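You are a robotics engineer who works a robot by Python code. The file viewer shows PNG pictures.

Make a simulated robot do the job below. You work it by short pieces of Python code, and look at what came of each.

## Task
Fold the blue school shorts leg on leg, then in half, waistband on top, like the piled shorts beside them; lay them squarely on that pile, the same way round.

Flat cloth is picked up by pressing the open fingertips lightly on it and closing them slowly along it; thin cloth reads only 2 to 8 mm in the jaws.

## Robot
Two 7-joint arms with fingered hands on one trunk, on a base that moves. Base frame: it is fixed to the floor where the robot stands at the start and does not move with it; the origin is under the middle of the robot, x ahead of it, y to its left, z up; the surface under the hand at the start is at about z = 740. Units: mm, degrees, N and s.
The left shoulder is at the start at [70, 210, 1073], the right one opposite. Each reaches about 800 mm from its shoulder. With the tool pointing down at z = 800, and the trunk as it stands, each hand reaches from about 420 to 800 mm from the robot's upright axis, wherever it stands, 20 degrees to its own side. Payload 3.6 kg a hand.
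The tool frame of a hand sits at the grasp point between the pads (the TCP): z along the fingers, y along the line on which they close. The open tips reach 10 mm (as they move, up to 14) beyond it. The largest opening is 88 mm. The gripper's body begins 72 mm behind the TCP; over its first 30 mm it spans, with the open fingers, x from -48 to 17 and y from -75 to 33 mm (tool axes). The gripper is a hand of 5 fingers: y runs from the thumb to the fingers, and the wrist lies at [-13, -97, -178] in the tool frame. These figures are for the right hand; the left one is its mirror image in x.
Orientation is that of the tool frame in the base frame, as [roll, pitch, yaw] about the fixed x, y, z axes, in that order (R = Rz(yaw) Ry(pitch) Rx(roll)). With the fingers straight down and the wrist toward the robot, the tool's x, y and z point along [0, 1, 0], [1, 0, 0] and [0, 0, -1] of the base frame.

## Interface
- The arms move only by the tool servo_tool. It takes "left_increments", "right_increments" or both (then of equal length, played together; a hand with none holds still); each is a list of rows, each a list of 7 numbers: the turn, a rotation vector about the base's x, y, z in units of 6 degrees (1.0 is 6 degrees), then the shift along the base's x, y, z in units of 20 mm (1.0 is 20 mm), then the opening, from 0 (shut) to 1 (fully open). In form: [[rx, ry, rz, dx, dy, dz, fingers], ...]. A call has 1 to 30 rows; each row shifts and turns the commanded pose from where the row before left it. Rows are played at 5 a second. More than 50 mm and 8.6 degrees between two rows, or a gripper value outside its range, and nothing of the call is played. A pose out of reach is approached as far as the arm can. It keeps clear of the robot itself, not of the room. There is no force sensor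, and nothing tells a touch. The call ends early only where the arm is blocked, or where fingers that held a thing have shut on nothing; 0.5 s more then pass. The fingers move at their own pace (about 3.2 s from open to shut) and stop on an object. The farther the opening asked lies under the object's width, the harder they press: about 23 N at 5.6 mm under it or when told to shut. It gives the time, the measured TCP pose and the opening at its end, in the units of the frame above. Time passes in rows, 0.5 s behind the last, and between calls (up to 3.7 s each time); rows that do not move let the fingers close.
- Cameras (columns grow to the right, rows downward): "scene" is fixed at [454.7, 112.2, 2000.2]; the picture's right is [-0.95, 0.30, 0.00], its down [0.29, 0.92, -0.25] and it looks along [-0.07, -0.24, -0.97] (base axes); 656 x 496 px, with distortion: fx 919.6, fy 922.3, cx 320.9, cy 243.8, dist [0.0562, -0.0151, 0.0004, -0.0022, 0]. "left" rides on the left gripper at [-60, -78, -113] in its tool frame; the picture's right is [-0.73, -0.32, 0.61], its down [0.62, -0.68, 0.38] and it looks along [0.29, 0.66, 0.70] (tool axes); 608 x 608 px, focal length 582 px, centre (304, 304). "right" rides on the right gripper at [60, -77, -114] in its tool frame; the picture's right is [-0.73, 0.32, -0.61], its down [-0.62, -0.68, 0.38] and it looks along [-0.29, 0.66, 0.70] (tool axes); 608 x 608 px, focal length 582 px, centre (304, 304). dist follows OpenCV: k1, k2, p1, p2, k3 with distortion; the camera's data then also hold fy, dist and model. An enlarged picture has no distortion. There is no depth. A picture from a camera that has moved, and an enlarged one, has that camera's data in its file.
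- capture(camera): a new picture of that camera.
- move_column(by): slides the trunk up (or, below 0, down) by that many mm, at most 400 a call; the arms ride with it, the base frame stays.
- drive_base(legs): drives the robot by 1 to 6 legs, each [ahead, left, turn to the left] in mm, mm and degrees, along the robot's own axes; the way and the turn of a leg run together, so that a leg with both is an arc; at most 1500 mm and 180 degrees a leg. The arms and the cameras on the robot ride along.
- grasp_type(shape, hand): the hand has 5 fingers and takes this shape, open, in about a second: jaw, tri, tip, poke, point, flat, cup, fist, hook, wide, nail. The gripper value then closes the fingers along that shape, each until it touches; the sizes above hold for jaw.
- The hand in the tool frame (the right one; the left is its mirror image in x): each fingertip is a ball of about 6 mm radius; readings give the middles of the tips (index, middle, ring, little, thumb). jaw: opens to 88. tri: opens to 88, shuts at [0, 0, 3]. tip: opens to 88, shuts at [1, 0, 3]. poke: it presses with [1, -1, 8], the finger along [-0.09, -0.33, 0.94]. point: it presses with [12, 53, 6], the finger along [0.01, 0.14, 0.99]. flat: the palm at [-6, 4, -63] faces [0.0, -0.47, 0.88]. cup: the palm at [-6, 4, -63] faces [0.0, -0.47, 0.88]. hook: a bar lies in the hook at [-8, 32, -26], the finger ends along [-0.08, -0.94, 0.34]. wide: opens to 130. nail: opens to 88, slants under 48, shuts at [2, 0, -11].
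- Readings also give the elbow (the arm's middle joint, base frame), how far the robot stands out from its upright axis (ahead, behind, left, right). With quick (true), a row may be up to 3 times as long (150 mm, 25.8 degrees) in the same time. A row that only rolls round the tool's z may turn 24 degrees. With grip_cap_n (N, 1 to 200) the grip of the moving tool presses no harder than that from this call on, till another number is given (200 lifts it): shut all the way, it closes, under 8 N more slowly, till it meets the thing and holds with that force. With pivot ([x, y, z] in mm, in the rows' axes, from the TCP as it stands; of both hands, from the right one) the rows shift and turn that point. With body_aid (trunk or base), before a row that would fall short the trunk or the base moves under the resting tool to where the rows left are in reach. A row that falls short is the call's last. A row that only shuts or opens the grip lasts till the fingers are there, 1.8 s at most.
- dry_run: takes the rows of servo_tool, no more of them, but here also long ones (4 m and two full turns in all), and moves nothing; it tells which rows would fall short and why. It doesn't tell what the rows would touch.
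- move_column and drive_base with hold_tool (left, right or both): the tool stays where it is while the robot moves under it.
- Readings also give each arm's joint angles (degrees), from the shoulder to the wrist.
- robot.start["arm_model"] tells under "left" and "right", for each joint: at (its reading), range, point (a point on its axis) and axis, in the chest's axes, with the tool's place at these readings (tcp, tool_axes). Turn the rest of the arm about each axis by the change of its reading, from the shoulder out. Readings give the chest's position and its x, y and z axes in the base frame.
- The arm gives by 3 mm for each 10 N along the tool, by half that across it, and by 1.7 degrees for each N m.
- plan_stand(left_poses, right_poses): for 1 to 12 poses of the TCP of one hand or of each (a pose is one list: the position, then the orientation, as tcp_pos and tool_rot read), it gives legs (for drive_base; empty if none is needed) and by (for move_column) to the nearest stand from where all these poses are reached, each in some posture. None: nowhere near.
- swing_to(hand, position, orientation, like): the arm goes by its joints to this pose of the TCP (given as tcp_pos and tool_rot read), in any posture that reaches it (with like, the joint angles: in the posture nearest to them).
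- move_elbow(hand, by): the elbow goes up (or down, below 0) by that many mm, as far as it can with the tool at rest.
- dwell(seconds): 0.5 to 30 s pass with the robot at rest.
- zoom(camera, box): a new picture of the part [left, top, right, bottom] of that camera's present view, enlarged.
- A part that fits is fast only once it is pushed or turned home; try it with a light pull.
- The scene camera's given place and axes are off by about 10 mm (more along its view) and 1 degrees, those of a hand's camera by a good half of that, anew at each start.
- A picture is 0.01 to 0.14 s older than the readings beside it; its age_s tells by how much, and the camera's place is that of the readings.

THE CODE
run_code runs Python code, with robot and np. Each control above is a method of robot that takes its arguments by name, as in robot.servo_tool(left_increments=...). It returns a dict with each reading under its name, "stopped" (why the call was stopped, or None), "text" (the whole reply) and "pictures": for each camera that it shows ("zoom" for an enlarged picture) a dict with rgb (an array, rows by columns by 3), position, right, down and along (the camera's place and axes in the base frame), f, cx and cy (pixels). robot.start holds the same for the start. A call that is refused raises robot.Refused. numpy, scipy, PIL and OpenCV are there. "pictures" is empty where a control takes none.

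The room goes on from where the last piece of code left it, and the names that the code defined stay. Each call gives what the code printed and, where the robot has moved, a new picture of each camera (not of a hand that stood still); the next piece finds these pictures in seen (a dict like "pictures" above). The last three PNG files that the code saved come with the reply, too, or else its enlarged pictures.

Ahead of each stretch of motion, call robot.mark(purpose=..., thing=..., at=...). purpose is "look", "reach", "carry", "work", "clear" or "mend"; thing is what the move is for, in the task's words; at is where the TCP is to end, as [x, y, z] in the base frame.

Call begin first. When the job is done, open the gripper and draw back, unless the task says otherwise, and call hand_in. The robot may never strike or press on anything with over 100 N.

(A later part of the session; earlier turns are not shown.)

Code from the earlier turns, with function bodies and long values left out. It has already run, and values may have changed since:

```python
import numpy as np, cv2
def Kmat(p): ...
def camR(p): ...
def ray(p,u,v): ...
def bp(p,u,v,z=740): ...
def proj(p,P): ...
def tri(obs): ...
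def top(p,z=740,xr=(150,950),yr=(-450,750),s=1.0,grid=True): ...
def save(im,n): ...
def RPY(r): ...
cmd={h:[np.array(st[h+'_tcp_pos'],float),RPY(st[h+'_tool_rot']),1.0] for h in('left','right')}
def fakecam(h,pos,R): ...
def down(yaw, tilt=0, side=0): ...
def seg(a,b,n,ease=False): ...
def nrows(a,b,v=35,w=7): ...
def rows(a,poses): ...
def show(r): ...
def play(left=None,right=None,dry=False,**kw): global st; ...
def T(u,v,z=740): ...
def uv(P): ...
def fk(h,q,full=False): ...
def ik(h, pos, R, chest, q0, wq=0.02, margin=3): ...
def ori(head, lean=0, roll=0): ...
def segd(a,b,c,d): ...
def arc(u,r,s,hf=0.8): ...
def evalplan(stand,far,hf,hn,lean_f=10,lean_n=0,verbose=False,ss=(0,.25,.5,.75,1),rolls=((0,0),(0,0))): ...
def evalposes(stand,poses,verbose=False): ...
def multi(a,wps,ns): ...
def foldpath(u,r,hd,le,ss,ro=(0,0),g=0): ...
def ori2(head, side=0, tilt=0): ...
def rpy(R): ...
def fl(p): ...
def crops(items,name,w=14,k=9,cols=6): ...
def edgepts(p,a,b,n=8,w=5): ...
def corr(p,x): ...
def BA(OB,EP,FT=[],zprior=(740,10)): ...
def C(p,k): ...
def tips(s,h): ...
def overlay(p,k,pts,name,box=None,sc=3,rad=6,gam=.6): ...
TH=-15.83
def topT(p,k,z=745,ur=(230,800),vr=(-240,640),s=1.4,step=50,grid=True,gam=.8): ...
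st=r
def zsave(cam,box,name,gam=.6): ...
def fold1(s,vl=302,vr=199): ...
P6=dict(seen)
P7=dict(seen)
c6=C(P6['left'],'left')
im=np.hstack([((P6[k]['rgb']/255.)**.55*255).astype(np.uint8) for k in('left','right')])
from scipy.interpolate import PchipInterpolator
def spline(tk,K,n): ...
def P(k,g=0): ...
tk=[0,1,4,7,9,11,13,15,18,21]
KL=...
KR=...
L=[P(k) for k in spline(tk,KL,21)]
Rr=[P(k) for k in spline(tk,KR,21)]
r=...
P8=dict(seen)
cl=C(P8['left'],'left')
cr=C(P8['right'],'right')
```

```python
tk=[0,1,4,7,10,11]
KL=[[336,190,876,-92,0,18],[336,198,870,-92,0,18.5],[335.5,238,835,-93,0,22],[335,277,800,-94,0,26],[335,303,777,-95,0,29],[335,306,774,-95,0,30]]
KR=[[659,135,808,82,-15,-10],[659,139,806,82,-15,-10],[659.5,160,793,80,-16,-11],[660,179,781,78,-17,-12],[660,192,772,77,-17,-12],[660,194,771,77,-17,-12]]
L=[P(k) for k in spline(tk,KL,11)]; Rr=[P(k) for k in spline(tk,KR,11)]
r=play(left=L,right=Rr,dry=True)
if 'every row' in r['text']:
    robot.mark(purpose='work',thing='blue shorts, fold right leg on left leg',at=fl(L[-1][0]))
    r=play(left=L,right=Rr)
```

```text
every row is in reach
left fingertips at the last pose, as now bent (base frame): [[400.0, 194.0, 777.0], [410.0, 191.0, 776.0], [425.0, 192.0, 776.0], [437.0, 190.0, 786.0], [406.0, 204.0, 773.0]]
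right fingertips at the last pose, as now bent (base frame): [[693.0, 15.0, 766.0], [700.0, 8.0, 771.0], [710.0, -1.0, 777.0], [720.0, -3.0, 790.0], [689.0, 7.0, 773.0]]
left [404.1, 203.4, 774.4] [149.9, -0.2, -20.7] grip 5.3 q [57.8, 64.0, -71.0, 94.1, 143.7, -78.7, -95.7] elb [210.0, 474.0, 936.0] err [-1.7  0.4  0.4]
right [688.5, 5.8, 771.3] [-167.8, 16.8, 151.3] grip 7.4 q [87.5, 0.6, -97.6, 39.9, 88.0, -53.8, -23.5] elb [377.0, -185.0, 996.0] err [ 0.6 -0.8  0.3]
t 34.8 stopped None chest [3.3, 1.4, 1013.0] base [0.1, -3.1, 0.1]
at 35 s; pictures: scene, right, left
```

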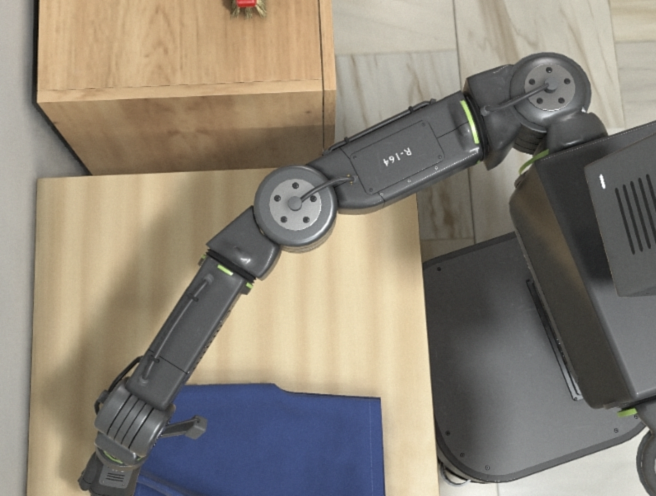

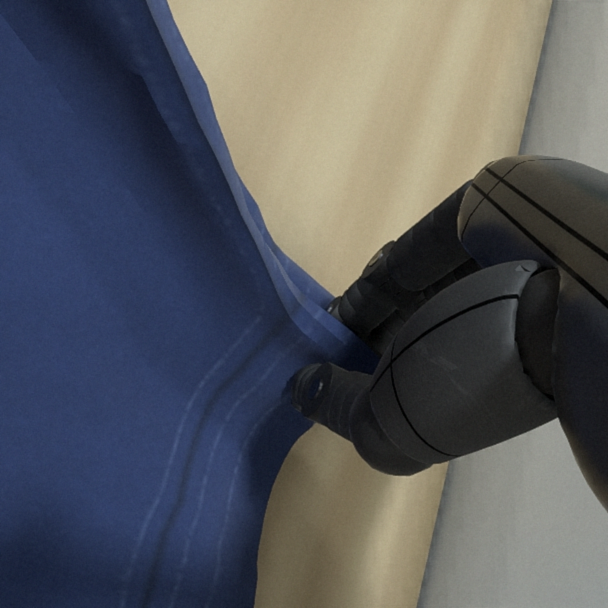

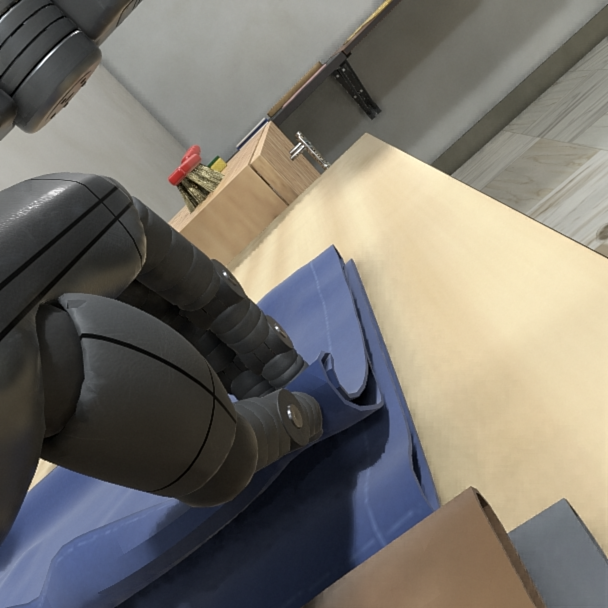

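```python
P9=dict(seen)
zsave('scene',[100,330,420,496],'a.png')
save(topT(P9['scene'],'scene',748,vr=(20,260),ur=(280,720),s=2.2),'m.png')
zsave('left',[280,230,580,530],'b.png')
cl=C(P9['left'],'left'); cs=C(P9['scene'],'scene')
for p in [(333,245),(351,259),(441,507),(472,487),(565,499)]:
    print(p,[uv(bp(cl,*p,z)).tolist() for z in(742,750,760,766)])
```

```text
(333, 245) [[322.4, 68.7, 742.0], [318.9, 100.6, 750.0], [314.6, 140.5, 760.0], [312.1, 164.4, 766.0]]
(351, 259) [[314.8, 121.3, 742.0], [312.0, 148.7, 750.0], [308.5, 182.9, 760.0], [306.4, 203.5, 766.0]]
(441, 507) [[318.7, 328.6, 742.0], [315.5, 338.2, 750.0], [311.6, 350.2, 760.0], [309.3, 357.4, 766.0]]
(472, 487) [[309.7, 329.5, 742.0], [307.3, 339.0, 750.0], [304.4, 350.9, 760.0], [302.6, 358.0, 766.0]]
(565, 499) [[293.7, 347.9, 742.0], [292.7, 355.8, 750.0], [291.5, 365.7, 760.0], [290.7, 371.7, 766.0]]
at 35 s; pictures: a.png, m.png, b.png
```

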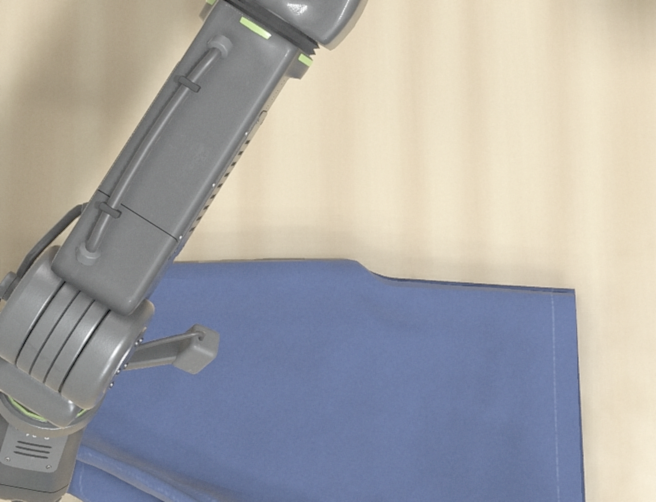

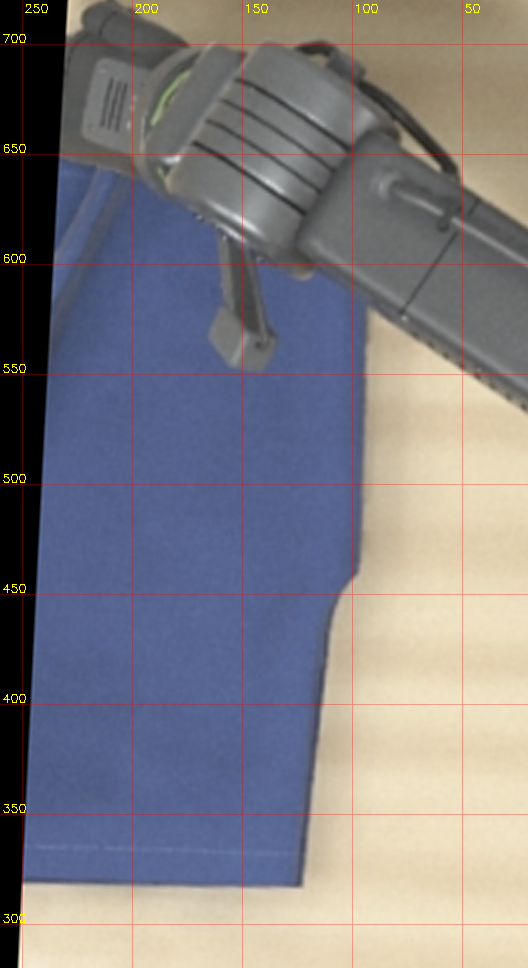

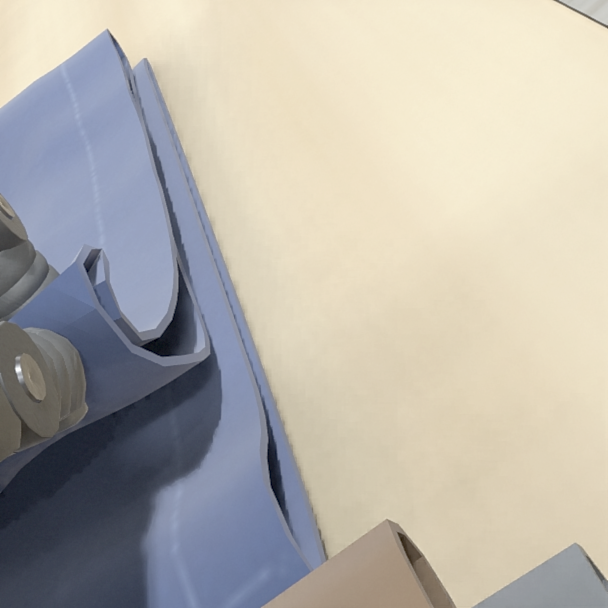

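```python
Qe=np.array([90,50,-85,90,95,-55,0.])
def evalposes(stand,poses,verbose=False):
    c=T(stand[0],stand[1],stand[3]); chest=np.array([c[0],c[1],c[2],TH+stand[2]])
    q={'left':Qe,'right':Qe}; es=[]
    for h,p,R in poses:
        q[h],e,pts=ik(h,p,R,chest,q[h],margin=4); es.append(int(round(e)))
        if verbose: print(h,uv(p),np.round(q[h]),round(e,1),uv(pts[3]).round())
    return es
def f2poses(tl=12): return [('left',T(668,210,748),ori2(-15,-6,-3)),('left',T(490,210,905),ori2(-15,-6,5)),('left',T(320,210,785),ori2(-15,-6,tl)),
    ('right',T(668,114,748),ori2(15,6,-3)),('right',T(490,114,905),ori2(15,6,5)),('right',T(320,114,785),ori2(15,6,tl))]
for su in (-40,-70,-100):
    for zc in (1010,1070,1130,1190):
        print(su,zc,evalposes((su,162,0,zc),f2poses()),evalposes((su,162,0,zc),f2poses(25))[2::3])
```

```text
-40 1010 [0, 0, 41, 0, 0, 41] [58, 58]
-40 1070 [0, 0, 18, 0, 0, 19] [20, 20]
-40 1130 [7, 0, 0, 7, 0, 0] [0, 0]
-40 1190 [26, 0, 0, 26, 0, 0] [0, 0]
-70 1010 [7, 0, 19, 7, 0, 19] [35, 36]
-70 1070 [16, 0, 0, 16, 0, 0] [1, 2]
-70 1130 [30, 0, 0, 30, 0, 0] [0, 0]
-70 1190 [50, 0, 0, 50, 0, 0] [0, 0]
-100 1010 [30, 0, 0, 30, 0, 0] [12, 12]
-100 1070 [39, 0, 0, 39, 0, 0] [0, 0]
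-100 1130 [54, 0, 0, 54, 0, 0] [0, 0]
-100 1190 [73, 0, 0, 73, 0, 0] [0, 0]
at 35 s; pictures: none, as the robot has not moved
```

```python
def P(k,g=None): return [T(k[0],k[1],k[2]),ori2(k[3],k[4],k[5]),k[6] if g is None else g]
tk=[0,2,6,9,13,19]
KL=[[335,306,774,-95,0,30,0],[335,310,773,-95,0,30,.12],[335,316,779,-95,0,29,.38],[335,324,797,-94,0,26,.45],[340,325,850,-82,0,16,.55],[370,300,930,-52,0,0,.65]]
KR=[[660,194,771,77,-17,-12,0],[660,196,770,77,-17,-12,.12],[660,203,774,76,-17,-11,.42],[659,212,790,74,-17,-8,.55],[655,205,835,64,-13,-3,.6],[630,130,900,35,0,0,.65]]
L=[P(k) for k in spline(tk,KL,19)]; Rr=[P(k) for k in spline(tk,KR,19)]
r=play(left=L,right=Rr,dry=True)
if 'every row' in r['text']:
    robot.mark(purpose='clear',thing='blue shorts',at=fl(L[-1][0]))
    r=play(left=L,right=Rr)
```

```text
every row is in reach
left fingertips at the last pose, as now bent (base frame): [[439.0, 178.0, 928.0], [449.0, 183.0, 928.0], [459.0, 193.0, 931.0], [471.0, 195.0, 941.0], [437.0, 190.0, 931.0]]
right fingertips at the last pose, as now bent (base frame): [[652.0, -42.0, 897.0], [653.0, -54.0, 899.0], [653.0, -68.0, 900.0], [659.0, -80.0, 910.0], [643.0, -47.0, 902.0]]
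left [436.2, 187.8, 931.3] [179.9, 0.0, 22.5] grip 55.4 q [88.9, 67.1, -69.7, 117.9, 108.6, -71.3, -15.6] elb [215.0, 482.0, 1020.0] err [-1.6  0.1  1.3]
right [641.3, -47.6, 900.8] [-180.0, 0.0, 109.0] grip 58.2 q [105.4, 23.8, -101.7, 78.7, 81.3, -57.8, 41.4] elb [353.0, -308.0, 1085.0] err [-0.3 -0.8  0.8]
t 39.3 stopped None chest [3.1, 0.8, 1012.8] base [0.1, -3.1, 0.1]
at 39 s; pictures: scene, right, left
```

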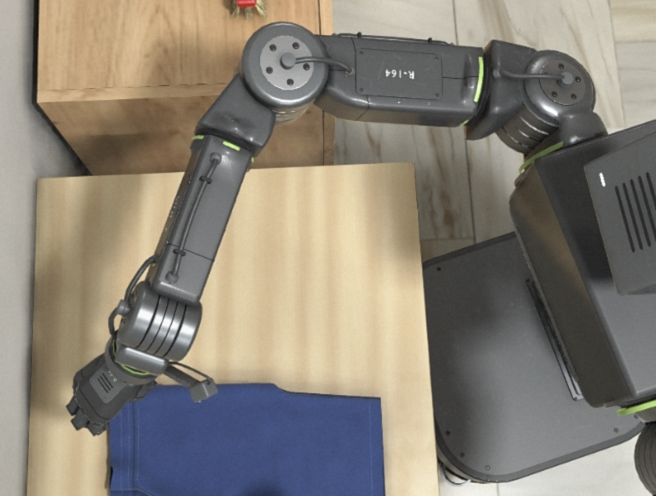

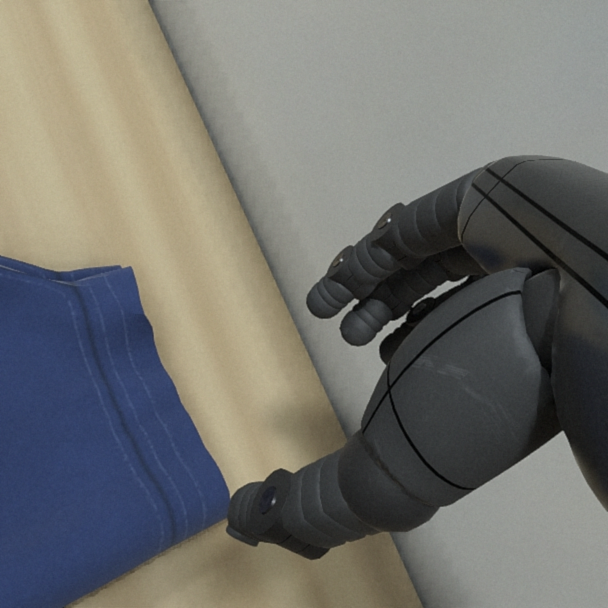

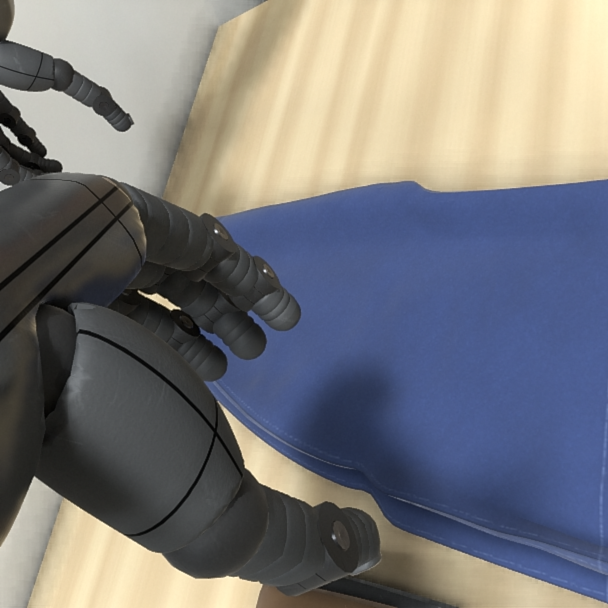

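```python
P10=dict(seen)
kw=dict(ur=(280,720),vr=(60,380),s=1.5)
save(np.hstack([topT(P10[k],k,752,gam=.65,**kw) for k in('scene','left','right')]),'m.png')
zsave('right',[0,240,300,540],'a.png'); zsave('scene',[80,370,220,476],'b.png')
```

```text
at 39 s; pictures: m.png, a.png, b.png
```

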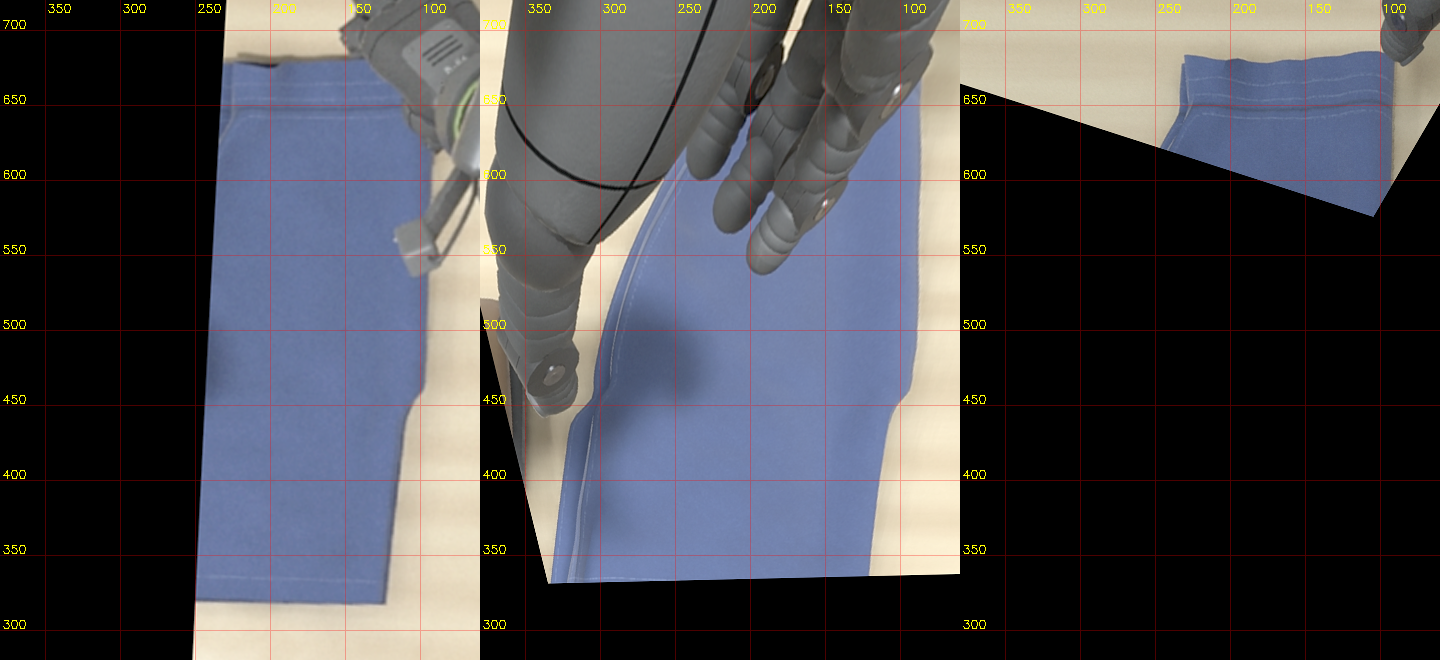

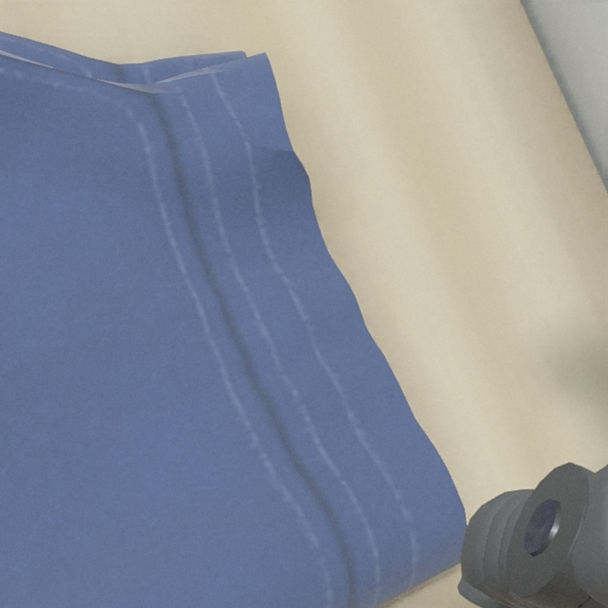

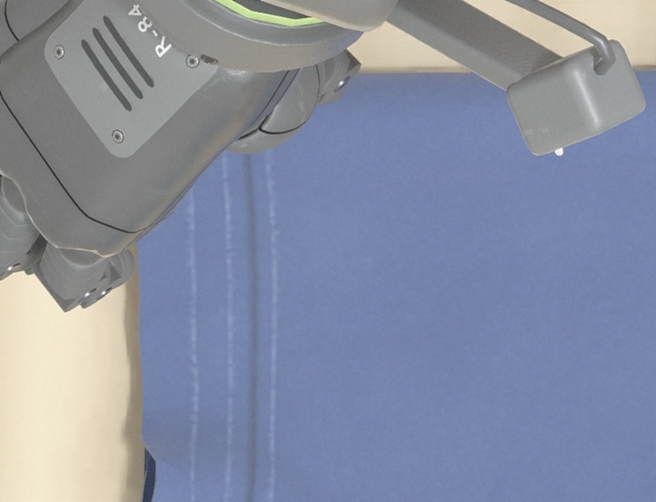

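```python
def leg_to(u,v,hd):
    x,y,h=st['robot x, y, heading']; d=T(u,v)[:2]-[x,y]; dth=TH+hd-h
    a=np.radians(h+dth/2); Rm=np.array([[np.cos(a),np.sin(a)],[-np.sin(a),np.cos(a)]])
    k=np.sinc(np.radians(dth)/2/np.pi); al=Rm@d/k
    return [float(round(al[0],1)),float(round(al[1],1)),float(round(dth,1))]
def resync(r):
    for h in('left','right'): cmd[h][0]=np.array(r[h+'_tcp_pos'],float); cmd[h][1]=RPY(r[h+'_tool_rot'])
lg=leg_to(-28,161,0); print(lg)
robot.mark(purpose='reach',thing='blue shorts, waistband',at=fl(T(668,114,750)))
r=robot.move_column(by=90); st=r
r=robot.drive_base(legs=[lg]); st=r; resync(r); show(r); print(r['text'])
print(uv([*r['robot x, y, heading'][:2],0]),uv(r['left_tcp_pos']),uv(r['right_tcp_pos']))
```

```text
[-6.0, 166.9, -15.9]
left [488.2, 229.4, 1020.7] [179.8, -0.1, 6.6] grip 55.5 q [88.9, 67.2, -69.8, 118.0, 108.6, -71.2, -15.9] elb [354.0, 572.0, 1110.0] err [0. 0. 0.]
right [621.5, -52.6, 990.4] [-179.9, 0.1, 93.4] grip 58.2 q [105.6, 23.7, -102.1, 78.6, 81.6, -57.6, 41.3] elb [273.0, -226.0, 1176.0] err [0. 0. 0.]
t 42.9 stopped None chest [20.4, 166.9, 1102.8] base [20.7, 166.3, -15.6]
time_s: 42.9
left_tcp_pos: [488.2, 229.4, 1020.7]
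left_tool_rot: [179.8, -0.1, 6.6]
left_grip_width: 55.5
left_shape: jaw
left_fingertips: [[-4.7, 33.3, 3.2], [9.7, 34.4, 2.7], [23.9, 34.6, -0.2], [36.0, 35.5, -10.9], [-0.7, -34.3, 1.9]]
left_joint angles: [88.9, 67.2, -69.8, 118.0, 108.6, -71.2, -15.9]
left_elbow: [354.0, 572.0, 1110.0]
right_tcp_pos: [621.5, -52.6, 990.4]
right_tool_rot: [-179.9, 0.1, 93.4]
right_grip_width: 58.2
right_shape: jaw
right_fingertips: [[4.8, 34.3, 4.4], [-9.1, 33.6, 3.4], [-22.7, 34.0, 0.4], [-35.3, 36.1, -10.4], [0.1, -34.9, 3.3]]
right_joint angles: [105.6, 23.7, -102.1, 78.6, 81.6, -57.6, 41.3]
right_elbow: [273.0, -226.0, 1176.0]
trunk travel left (down, up): [-639.0, 301.0]
robot x, y, heading: [20.7, 166.3, -15.6]
stands out: [700.0, 270.0, 560.0, 380.0]
chest position: [20.4, 166.9, 1102.8]
chest axes: [[0.9625, -0.2714, -0.0031], [0.2714, 0.9625, -0.0016], [0.0034, 0.0007, 1.0]]
[-25.4 165.6   0. ] [ 407.1  353.9 1020.7] [612.3 118.9 990.4]
at 43 s; pictures: scene, right, left
```

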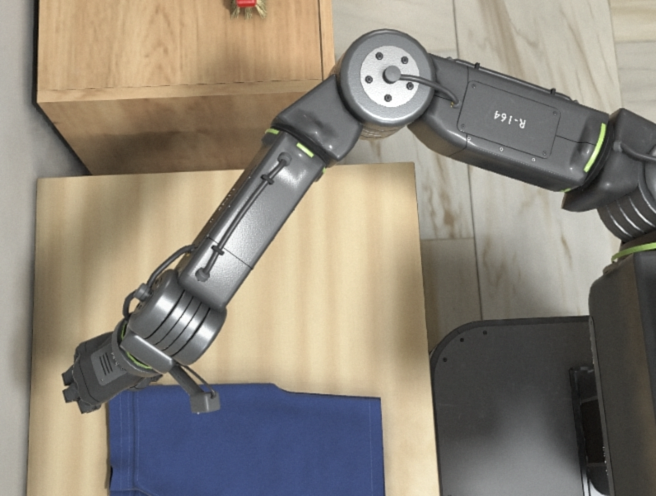

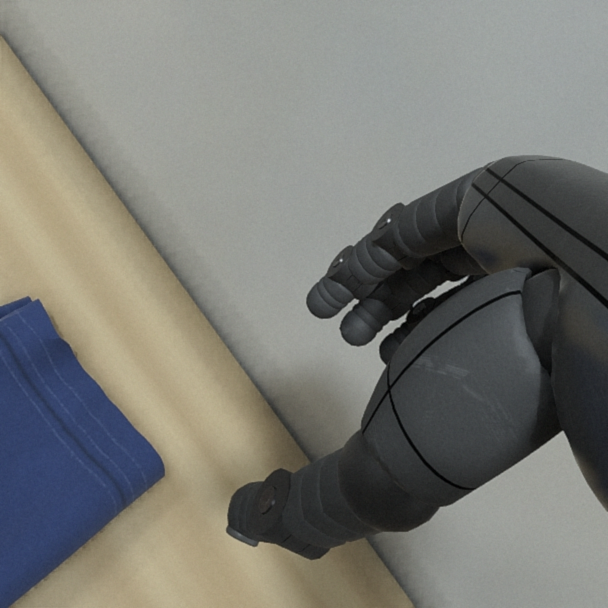

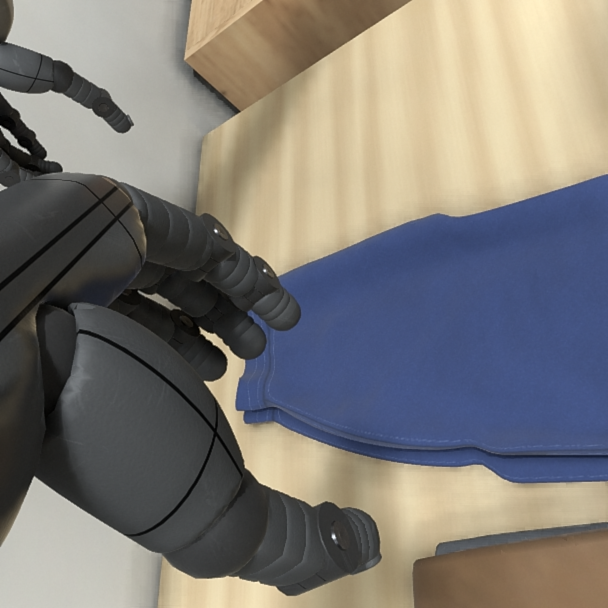

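```python
P11=dict(seen)
save(np.hstack([topT(P11[k],k,752,gam=.65,**kw) for k in('scene','left','right')]),'m.png')
print(uv(tri([(C(P10['right'],'right'),131.5,266),(C(P11['right'],'right'),39,298)])[0]))
KL=[[407.1,353.9,1020.7,-67.6,0,0,.65],[425,345,1008,-64,0,0,.65],[570,265,900,-36,-4,-3,.65],[648,218,810,-22,-6,-5,.65],[655,214,778,-20,-6,-5,.65]]
KR=[[612.3,118.9,990.4,19.2,0,0,.65],[614,118,982,19,0,0,.65],[638,112,890,20,3,-3,.65],[653,116,808,20,6,-5,.65],[655,118,778,20,6,-5,.65]]
tk=[0,1,7,12,15]
L=[P(k) for k in spline(tk,KL,15)]; Rr=[P(k) for k in spline(tk,KR,15)]
FL=[[655,214,749,-20,-6,-5,.65],[637,217,747,-20,-6,-4,0],[580,217,830,-20,-6,-2,0],[500,217,880,-20,-6,3,0],[420,217,835,-20,-6,10,0],[370,217,805,-20,-6,15,0],[320,217,785,-20,-6,20,0]]
FR=[[k[0],k[1]-100,k[2],20,6,k[5],0] for k in FL]
r=play(left=L+[P(k) for k in FL],right=Rr+[P(k) for k in FR],dry=True)
```

```text
[676.4 225.5 765.2]
every row is in reach
left fingertips at the last pose, as now bent (base frame): [[391.0, 98.0, 794.0], [399.0, 109.0, 793.0], [407.0, 122.0, 794.0], [413.0, 134.0, 804.0], [340.0, 138.0, 771.0]]
right fingertips at the last pose, as now bent (base frame): [[372.0, 31.0, 793.0], [373.0, 17.0, 793.0], [373.0, 3.0, 794.0], [372.0, -12.0, 804.0], [308.0, 23.0, 770.0]]
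at 43 s; pictures: scene, m.png
```

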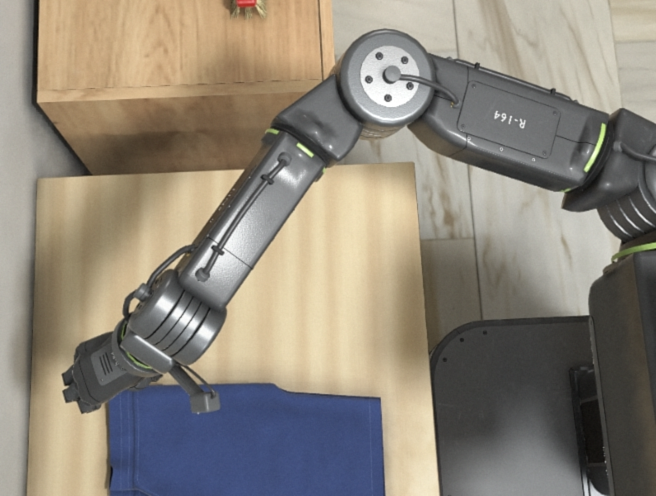

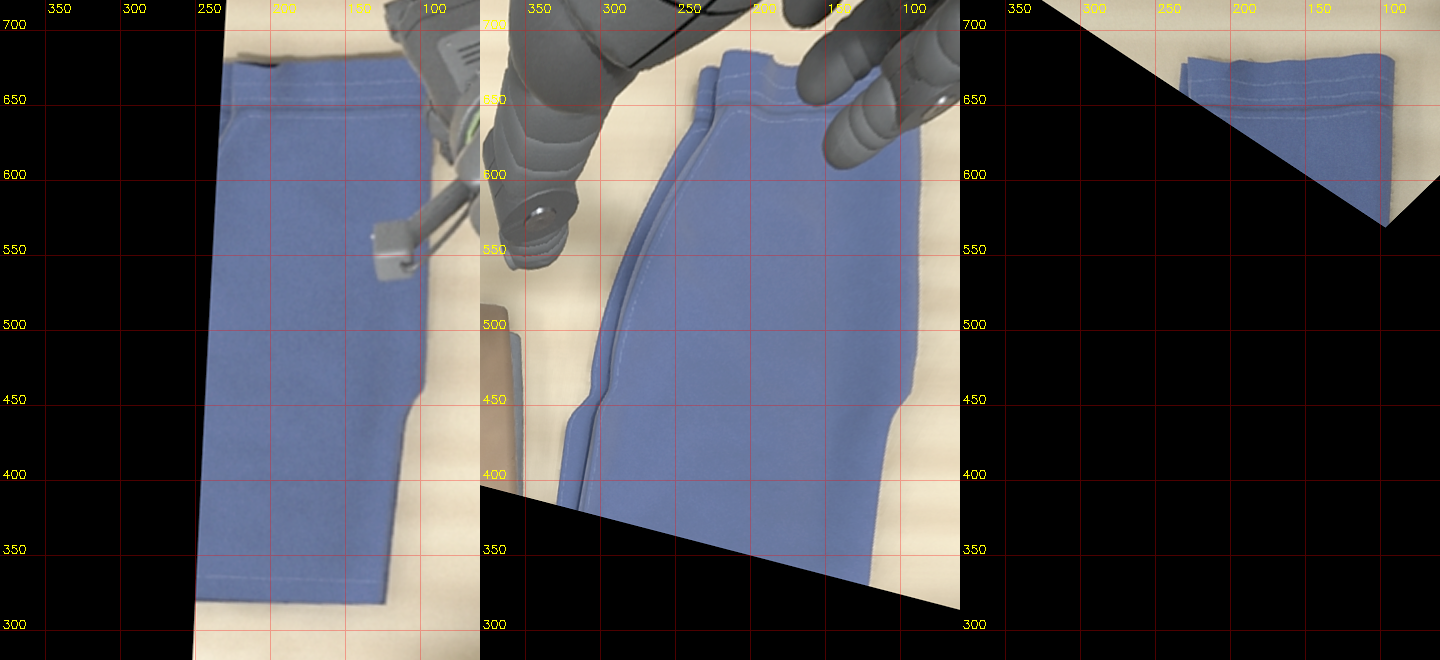

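```python
KL[-1]=[657,214,780,-20,-6,-5,.65]; KR[-1]=[661,117,780,20,6,-5,.65]; KR[-2][0]=658
L=[P(k) for k in spline(tk,KL,15)]; Rr=[P(k) for k in spline(tk,KR,15)]
robot.mark(purpose='reach',thing='blue shorts, waistband',at=fl(L[-1][0]))
r=play(left=L,right=Rr)
for h in('left','right'): print([uv(t).tolist() for t in tips(st,h)])
```

```text
left [690.2, 24.6, 780.2] [-174.9, 6.2, 54.2] grip 55.5 q [73.6, 11.2, -83.7, 44.9, 73.5, -48.4, 16.9] elb [434.0, 298.9, 1019.0] err [-0.3 -2.1  0.2]
right [667.4, -69.0, 779.7] [-175.0, -6.1, 94.1] grip 58.2 q [79.5, 10.6, -99.5, 43.5, 87.6, -42.1, 17.4] elb [309.0, -164.0, 1042.0] err [-0.4 -1.3 -0.3]
t 47.0 stopped None chest [21.0, 165.1, 1102.3] base [20.7, 166.5, -15.7]
[[686.4, 195.7, 774.6], [692.4, 208.8, 773.4], [697.7, 222.2, 774.8], [704.0, 234.0, 784.0], [624.9, 223.1, 781.4]]
[[690.8, 132.4, 772.9], [695.0, 119.1, 772.5], [700.3, 106.3, 773.9], [707.8, 94.5, 783.1], [627.9, 103.8, 779.5]]
at 47 s; pictures: scene, right, left
```

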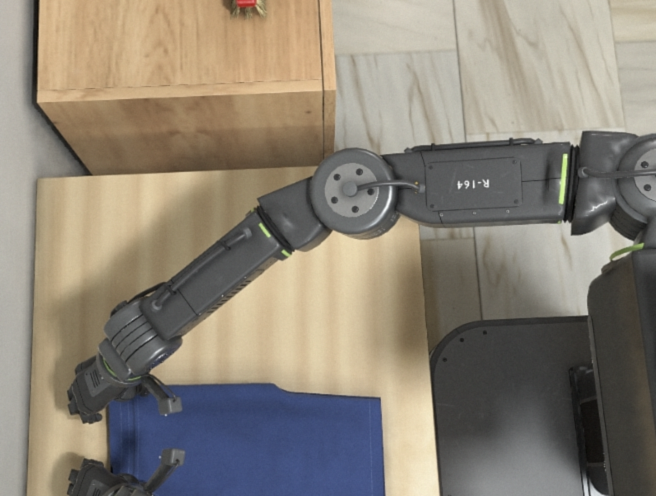

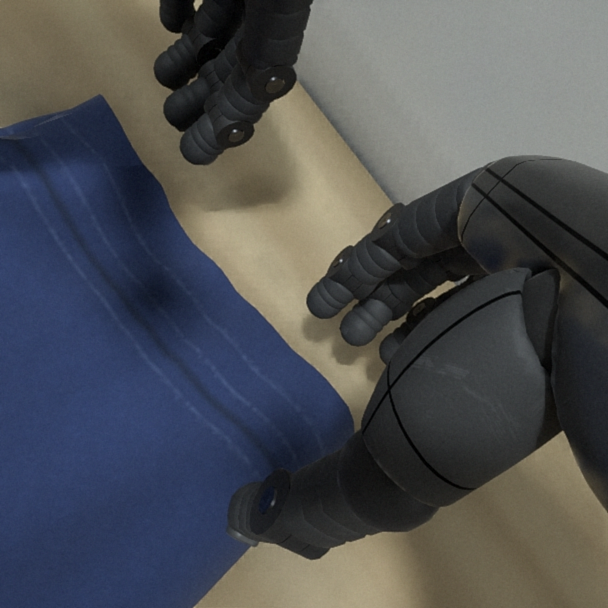

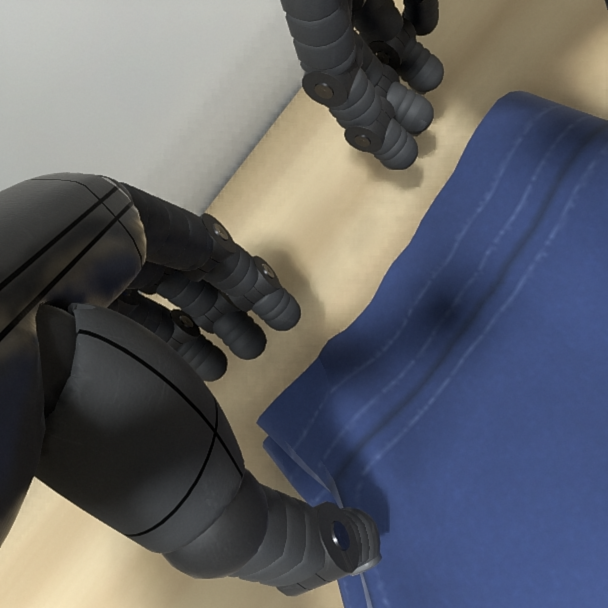

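```python
KL=[[657,214,780,-20,-6,-5,.65],[657.5,213,768,-18,-6,-5,.65],[658,212,753,-16,-6,-5,.65],[658,212,751,-16,-6,-5,.65],[650,213,750,-16,-6,-4.5,.33],[640,214,748.5,-16,-6,-4,0],[640,214,748.5,-16,-6,-4,0]]
KR=[[661,117,780,20,6,-5,.65],[661.5,118,768,18,6,-5,.65],[662,119,754,16,6,-5,.65],[662,119,752,16,6,-5,.65],[654,118,750.5,16,6,-4.5,.33],[644,116,749,16,6,-4,0],[644,116,749,16,6,-4,0]]
tk=[0,2,5,7,13,20,23]
L=[P(k) for k in spline(tk,KL,23)]; Rr=[P(k) for k in spline(tk,KR,23)]
robot.mark(purpose='reach',thing='blue shorts, pinch waistband',at=fl(L[-1][0]))
r=play(left=L,right=Rr)
for h in('left','right'): print(r[h+'_fingertips'],[uv(t).tolist() for t in tips(st,h)])
```

```text
left [673.2, 28.4, 751.4] [-176.2, 6.2, 58.0] grip 10.9 q [71.5, 14.2, -88.5, 52.5, 66.4, -44.4, 30.8] elb [432.0, 317.0, 1007.1] err [-0.9 -2.9  2.9]
right [650.8, -63.3, 751.8] [-176.2, -6.1, 90.5] grip 5.9 q [79.3, 13.1, -106.5, 51.3, 80.9, -36.5, 32.7] elb [303.0, -177.0, 1038.0] err [-0.4  0.8  2.8]
t 52.6 stopped None chest [19.1, 165.7, 1102.7] base [20.7, 166.5, -15.7]
[[-3.2, 12.5, 3.2], [9.6, 13.3, 3.1], [22.2, 7.7, 0.3], [35.2, 9.7, -10.0], [-0.5, 1.4, -2.7]] [[650.7, 204.1, 747.7], [655.0, 216.1, 746.4], [653.4, 229.9, 748.2], [659.9, 242.7, 756.9], [641.4, 210.3, 754.0]]
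[[0.5, 13.4, 4.0], [-10.0, 8.1, 1.7], [-24.1, 6.6, -0.6], [-35.8, 7.0, -10.1], [1.7, 4.3, -2.3]] [[655.7, 121.3, 747.0], [653.8, 109.6, 748.5], [656.5, 95.5, 749.4], [661.0, 83.6, 757.6], [647.2, 119.3, 754.0]]
at 53 s; pictures: scene, right, left
```

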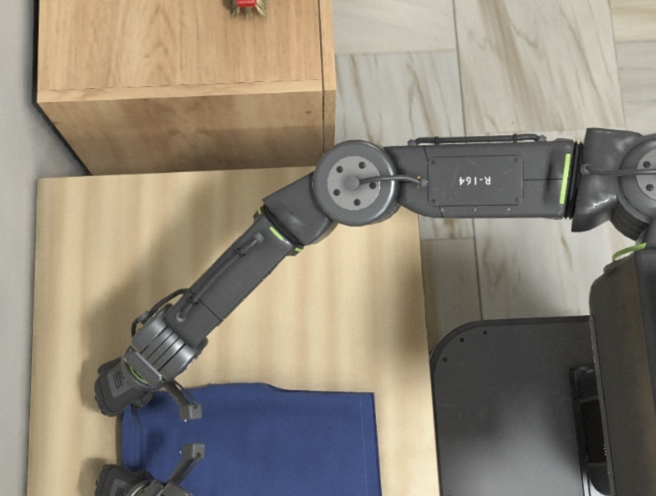

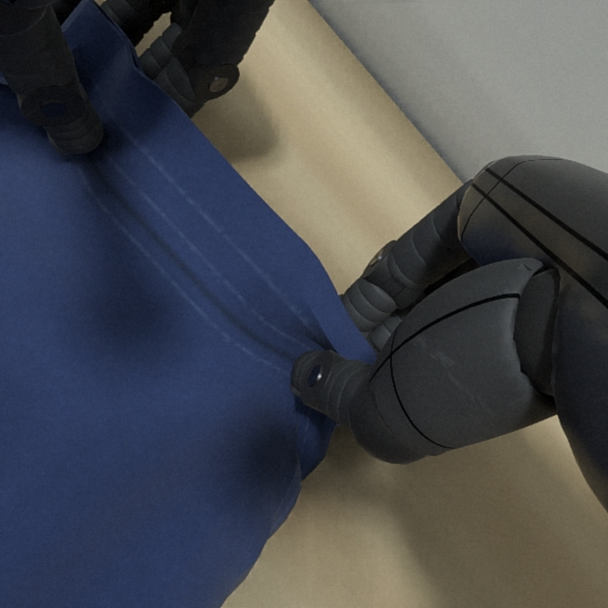

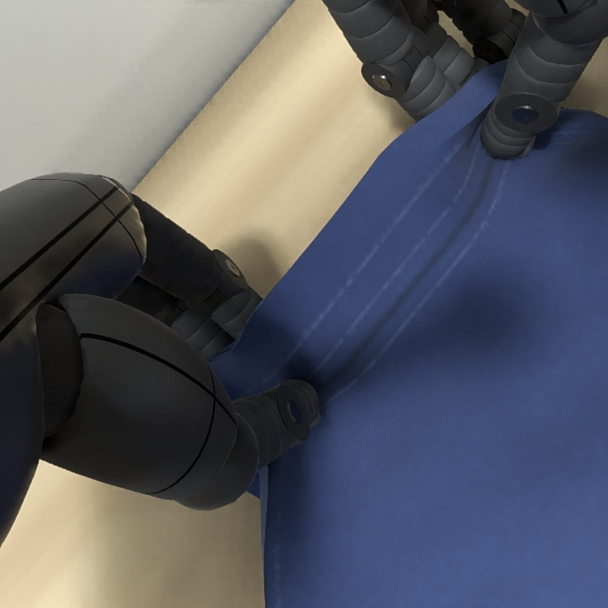

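```python
P12=dict(seen)
cs=C(P12['scene'],'scene'); print(uv(bp(cs,373,393,750)))
KL=[[640,214,748.5,-16,-6,-4,0],[637,214,758,-16,-6,-4,0],[615,214,798,-16,-6,-3,0],[585,214,832,-16,-6,-1,0],[576,214,840,-16,-6,0,0]]
KR=[[k[0]+4,k[1]-98,k[2]+.5,16,6,k[5],0] for k in KL]
tk=[0,1.5,5,8,9]
L=[P(k) for k in spline(tk,KL,9)]; Rr=[P(k) for k in spline(tk,KR,9)]
robot.mark(purpose='work',thing='blue shorts, fold in half, waistband on top',at=fl(T(330,214,785)))
r=play(left=L,right=Rr)
```

```text
[326.3 117.3 750. ]
left [612.0, 47.5, 840.0] [180.0, 6.0, 58.2] grip 8.8 q [78.6, 30.1, -89.0, 89.1, 54.8, -55.8, 54.2] elb [440.0, 399.0, 1047.0] err [-0.5 -1.3  0. ]
right [589.8, -47.1, 840.1] [179.8, -6.1, 90.2] grip 6.2 q [92.5, 28.1, -109.1, 88.1, 62.4, -44.1, 62.1] elb [267.0, -248.0, 1105.0] err [ 0.2 -0.5 -0.4]
t 55.7 stopped None chest [20.6, 165.3, 1101.9] base [20.7, 166.5, -15.7]
at 56 s; pictures: scene, right, left
```

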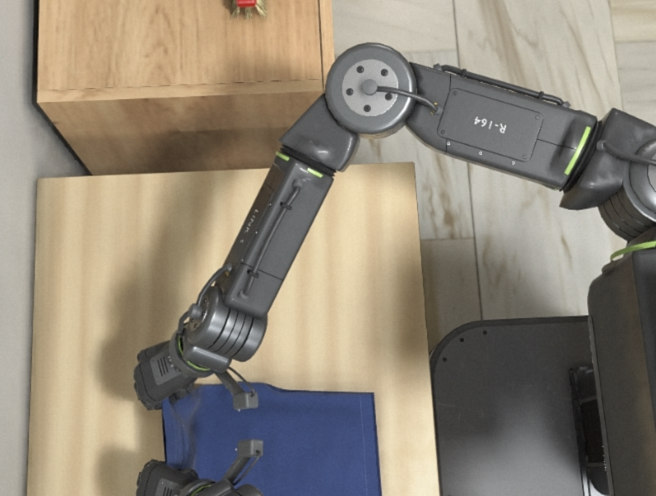

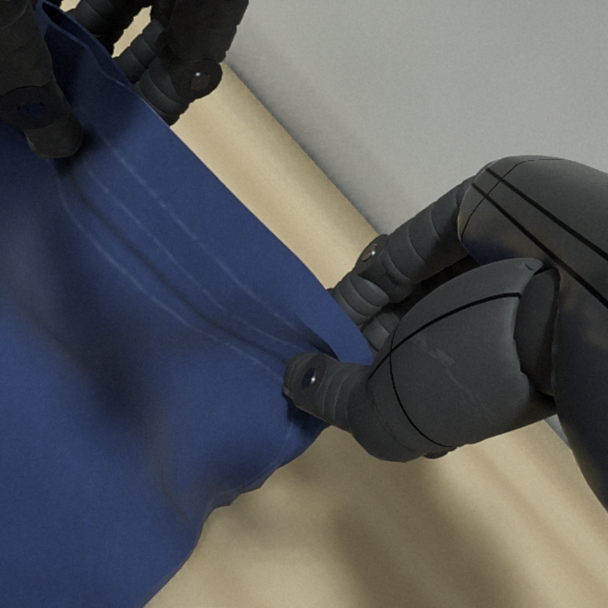

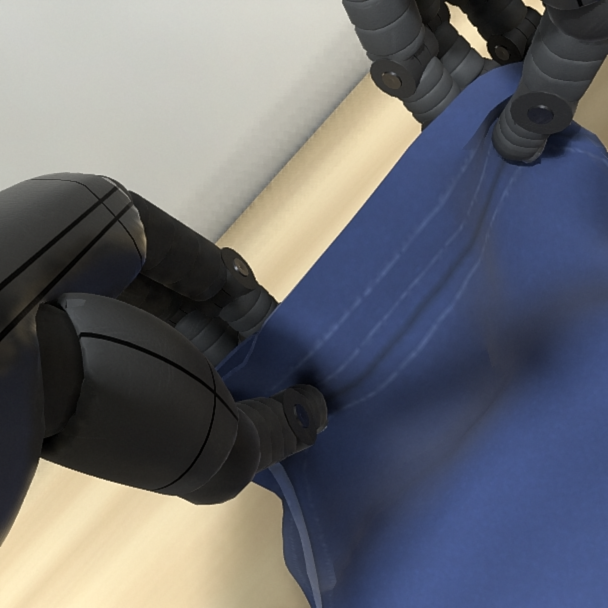

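```python
KL=[[576,214,840,-16,-6,0,0],[568,214,847,-16,-6,0,0],[535,214,872,-16,-6,3,0],[495,214,882,-16,-6,6,0],[455,214,868,-16,-6,10,0],[420,214,840,-16,-6,14,0],[388,214,810,-16,-6,18,0],[362,214,789,-16,-6,22,0],[356,214,785,-16,-6,23,0]]
KR=[[k[0]+3,k[1]-98,k[2]+.5,16,6,k[5],0] for k in KL]
tk=[0,1,3.5,6,8.5,11,13.5,16.5,18]
L=[P(k) for k in spline(tk,KL,18)]; Rr=[P(k) for k in spline(tk,KR,18)]
r=play(left=L,right=Rr,dry=True)
if 'every row' in r['text']:
    r=play(left=L,right=Rr)
```

```text
every row is in reach
left fingertips at the last pose, as now bent (base frame): [[408.0, 97.0, 787.0], [415.0, 110.0, 785.0], [418.0, 124.0, 785.0], [423.0, 138.0, 793.0], [399.0, 108.0, 785.0]]
right fingertips at the last pose, as now bent (base frame): [[390.0, 18.0, 787.0], [386.0, 4.0, 785.0], [382.0, -11.0, 785.0], [379.0, -24.0, 793.0], [379.0, 16.0, 788.0]]
left [400.0, 107.7, 785.4] [157.3, 5.8, 58.1] grip 8.7 q [53.1, 44.5, -102.3, 137.3, -16.3, -77.5, 94.7] elb [374.0, 486.0, 955.0] err [-0.9 -1.1  0.4]
right [377.1, 13.2, 785.7] [157.1, -6.0, 90.2] grip 5.6 q [66.7, 41.5, -116.1, 137.0, -14.9, -79.7, 105.7] elb [191.0, -292.0, 994.0] err [ 0.1 -0.5  0.2]
t 59.8 stopped None chest [19.1, 165.8, 1103.2] base [20.7, 166.5, -15.7]
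at 60 s; pictures: scene, right, left
```

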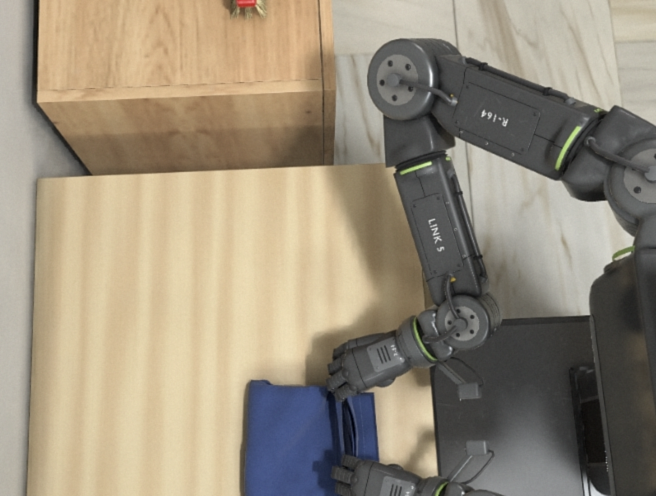

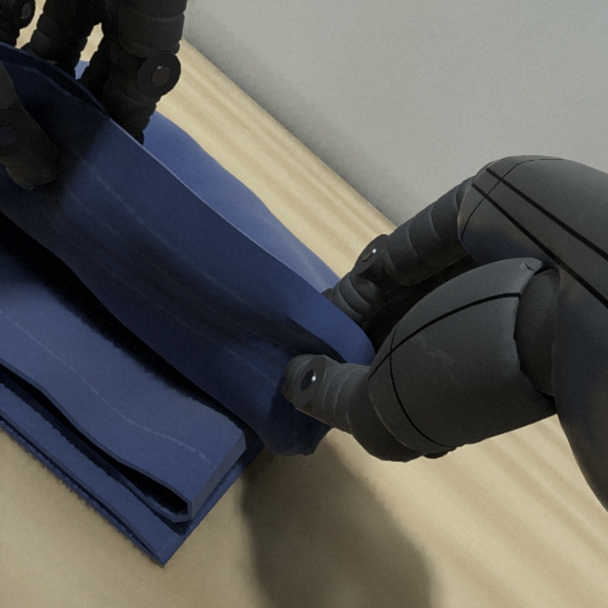

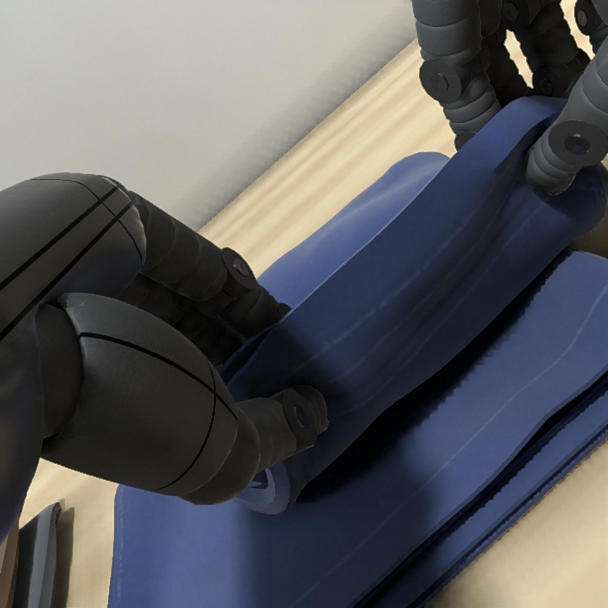

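```python
P13=dict(seen)
save(topT(P13['scene'],'scene',760,vr=(40,260),ur=(260,560),s=2.6,step=20),'m.png')
cs=C(P13['scene'],'scene'); print(uv(bp(cs,373,393,750)),uv(bp(cs,247,400,760)),uv(bp(cs,245,480,760)))
zsave('scene',[220,350,420,496],'a.png')
```

```text
[326.3 117.3 750. ] [495.8 119.1 760. ] [501.  221.7 760. ]
at 60 s; pictures: m.png, a.png
```

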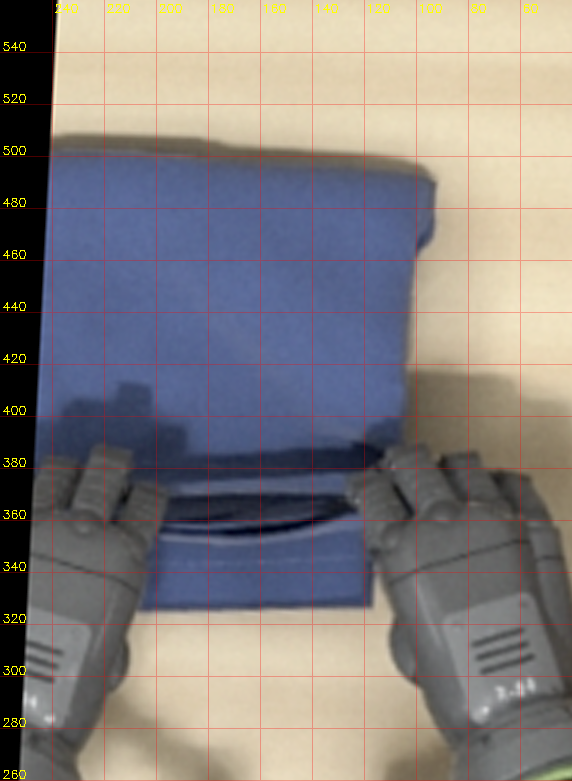

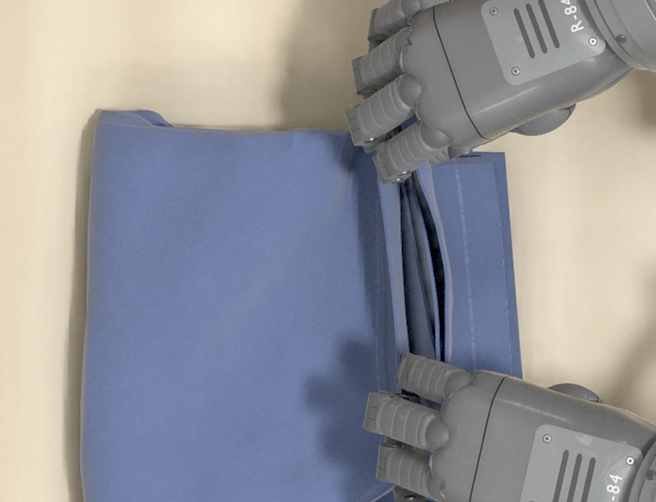

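```python
KL=[[356,214,785,-16,-6,23,0],[352,213,783,-16,-6,22.5,0],[340,209,779,-16,-6,20,0],[338,208,778,-16,-6,19,0],[335,208,779,-16,-6,18,.15],[330,208,786,-16,-6,15,.5],[326,208,805,-16,-6,10,.62],[335,212,850,-15,-5,3,.65],[380,235,905,-12,-3,0,.7]]
KR=[[k[0]+3,k[1]-98,k[2]+.5,-k[3],-k[4],k[5],k[6]] for k in KL]
KR[-1][1]=112; KR[-2][1]=110
tk=[0,1,3,4,6,10,13,17,21]
L=[P(k) for k in spline(tk,KL,21)]; Rr=[P(k) for k in spline(tk,KR,21)]
r=play(left=L,right=Rr,dry=True)
```

```text
left hand would fall short: row 14, 15, 16, 17, 18, 19, 20, 21 (row 14: joint 4, 6 at its end (1 is at the shoulder); short by 9.0 mm and 2.0 degrees; another posture of the arm reaches the last pose; with body_aid the robot looks for a place from which the rows are in reach)
right hand would fall short: row 15 (row 15: joint 4, 6 at its end (1 is at the shoulder); short by 12.0 mm and 2.0 degrees; another posture of the arm reaches the last pose; with body_aid the robot looks for a place from which the rows are in reach)
left fingertips at the last pose, as now bent (base frame): [[437.0, 112.0, 902.0], [443.0, 124.0, 901.0], [446.0, 138.0, 904.0], [453.0, 150.0, 913.0], [428.0, 121.0, 905.0]]
right fingertips at the last pose, as now bent (base frame): [[412.0, 7.0, 901.0], [406.0, -7.0, 902.0], [401.0, -22.0, 904.0], [402.0, -34.0, 913.0], [401.0, 5.0, 906.0]]
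at 60 s; pictures: scene
```

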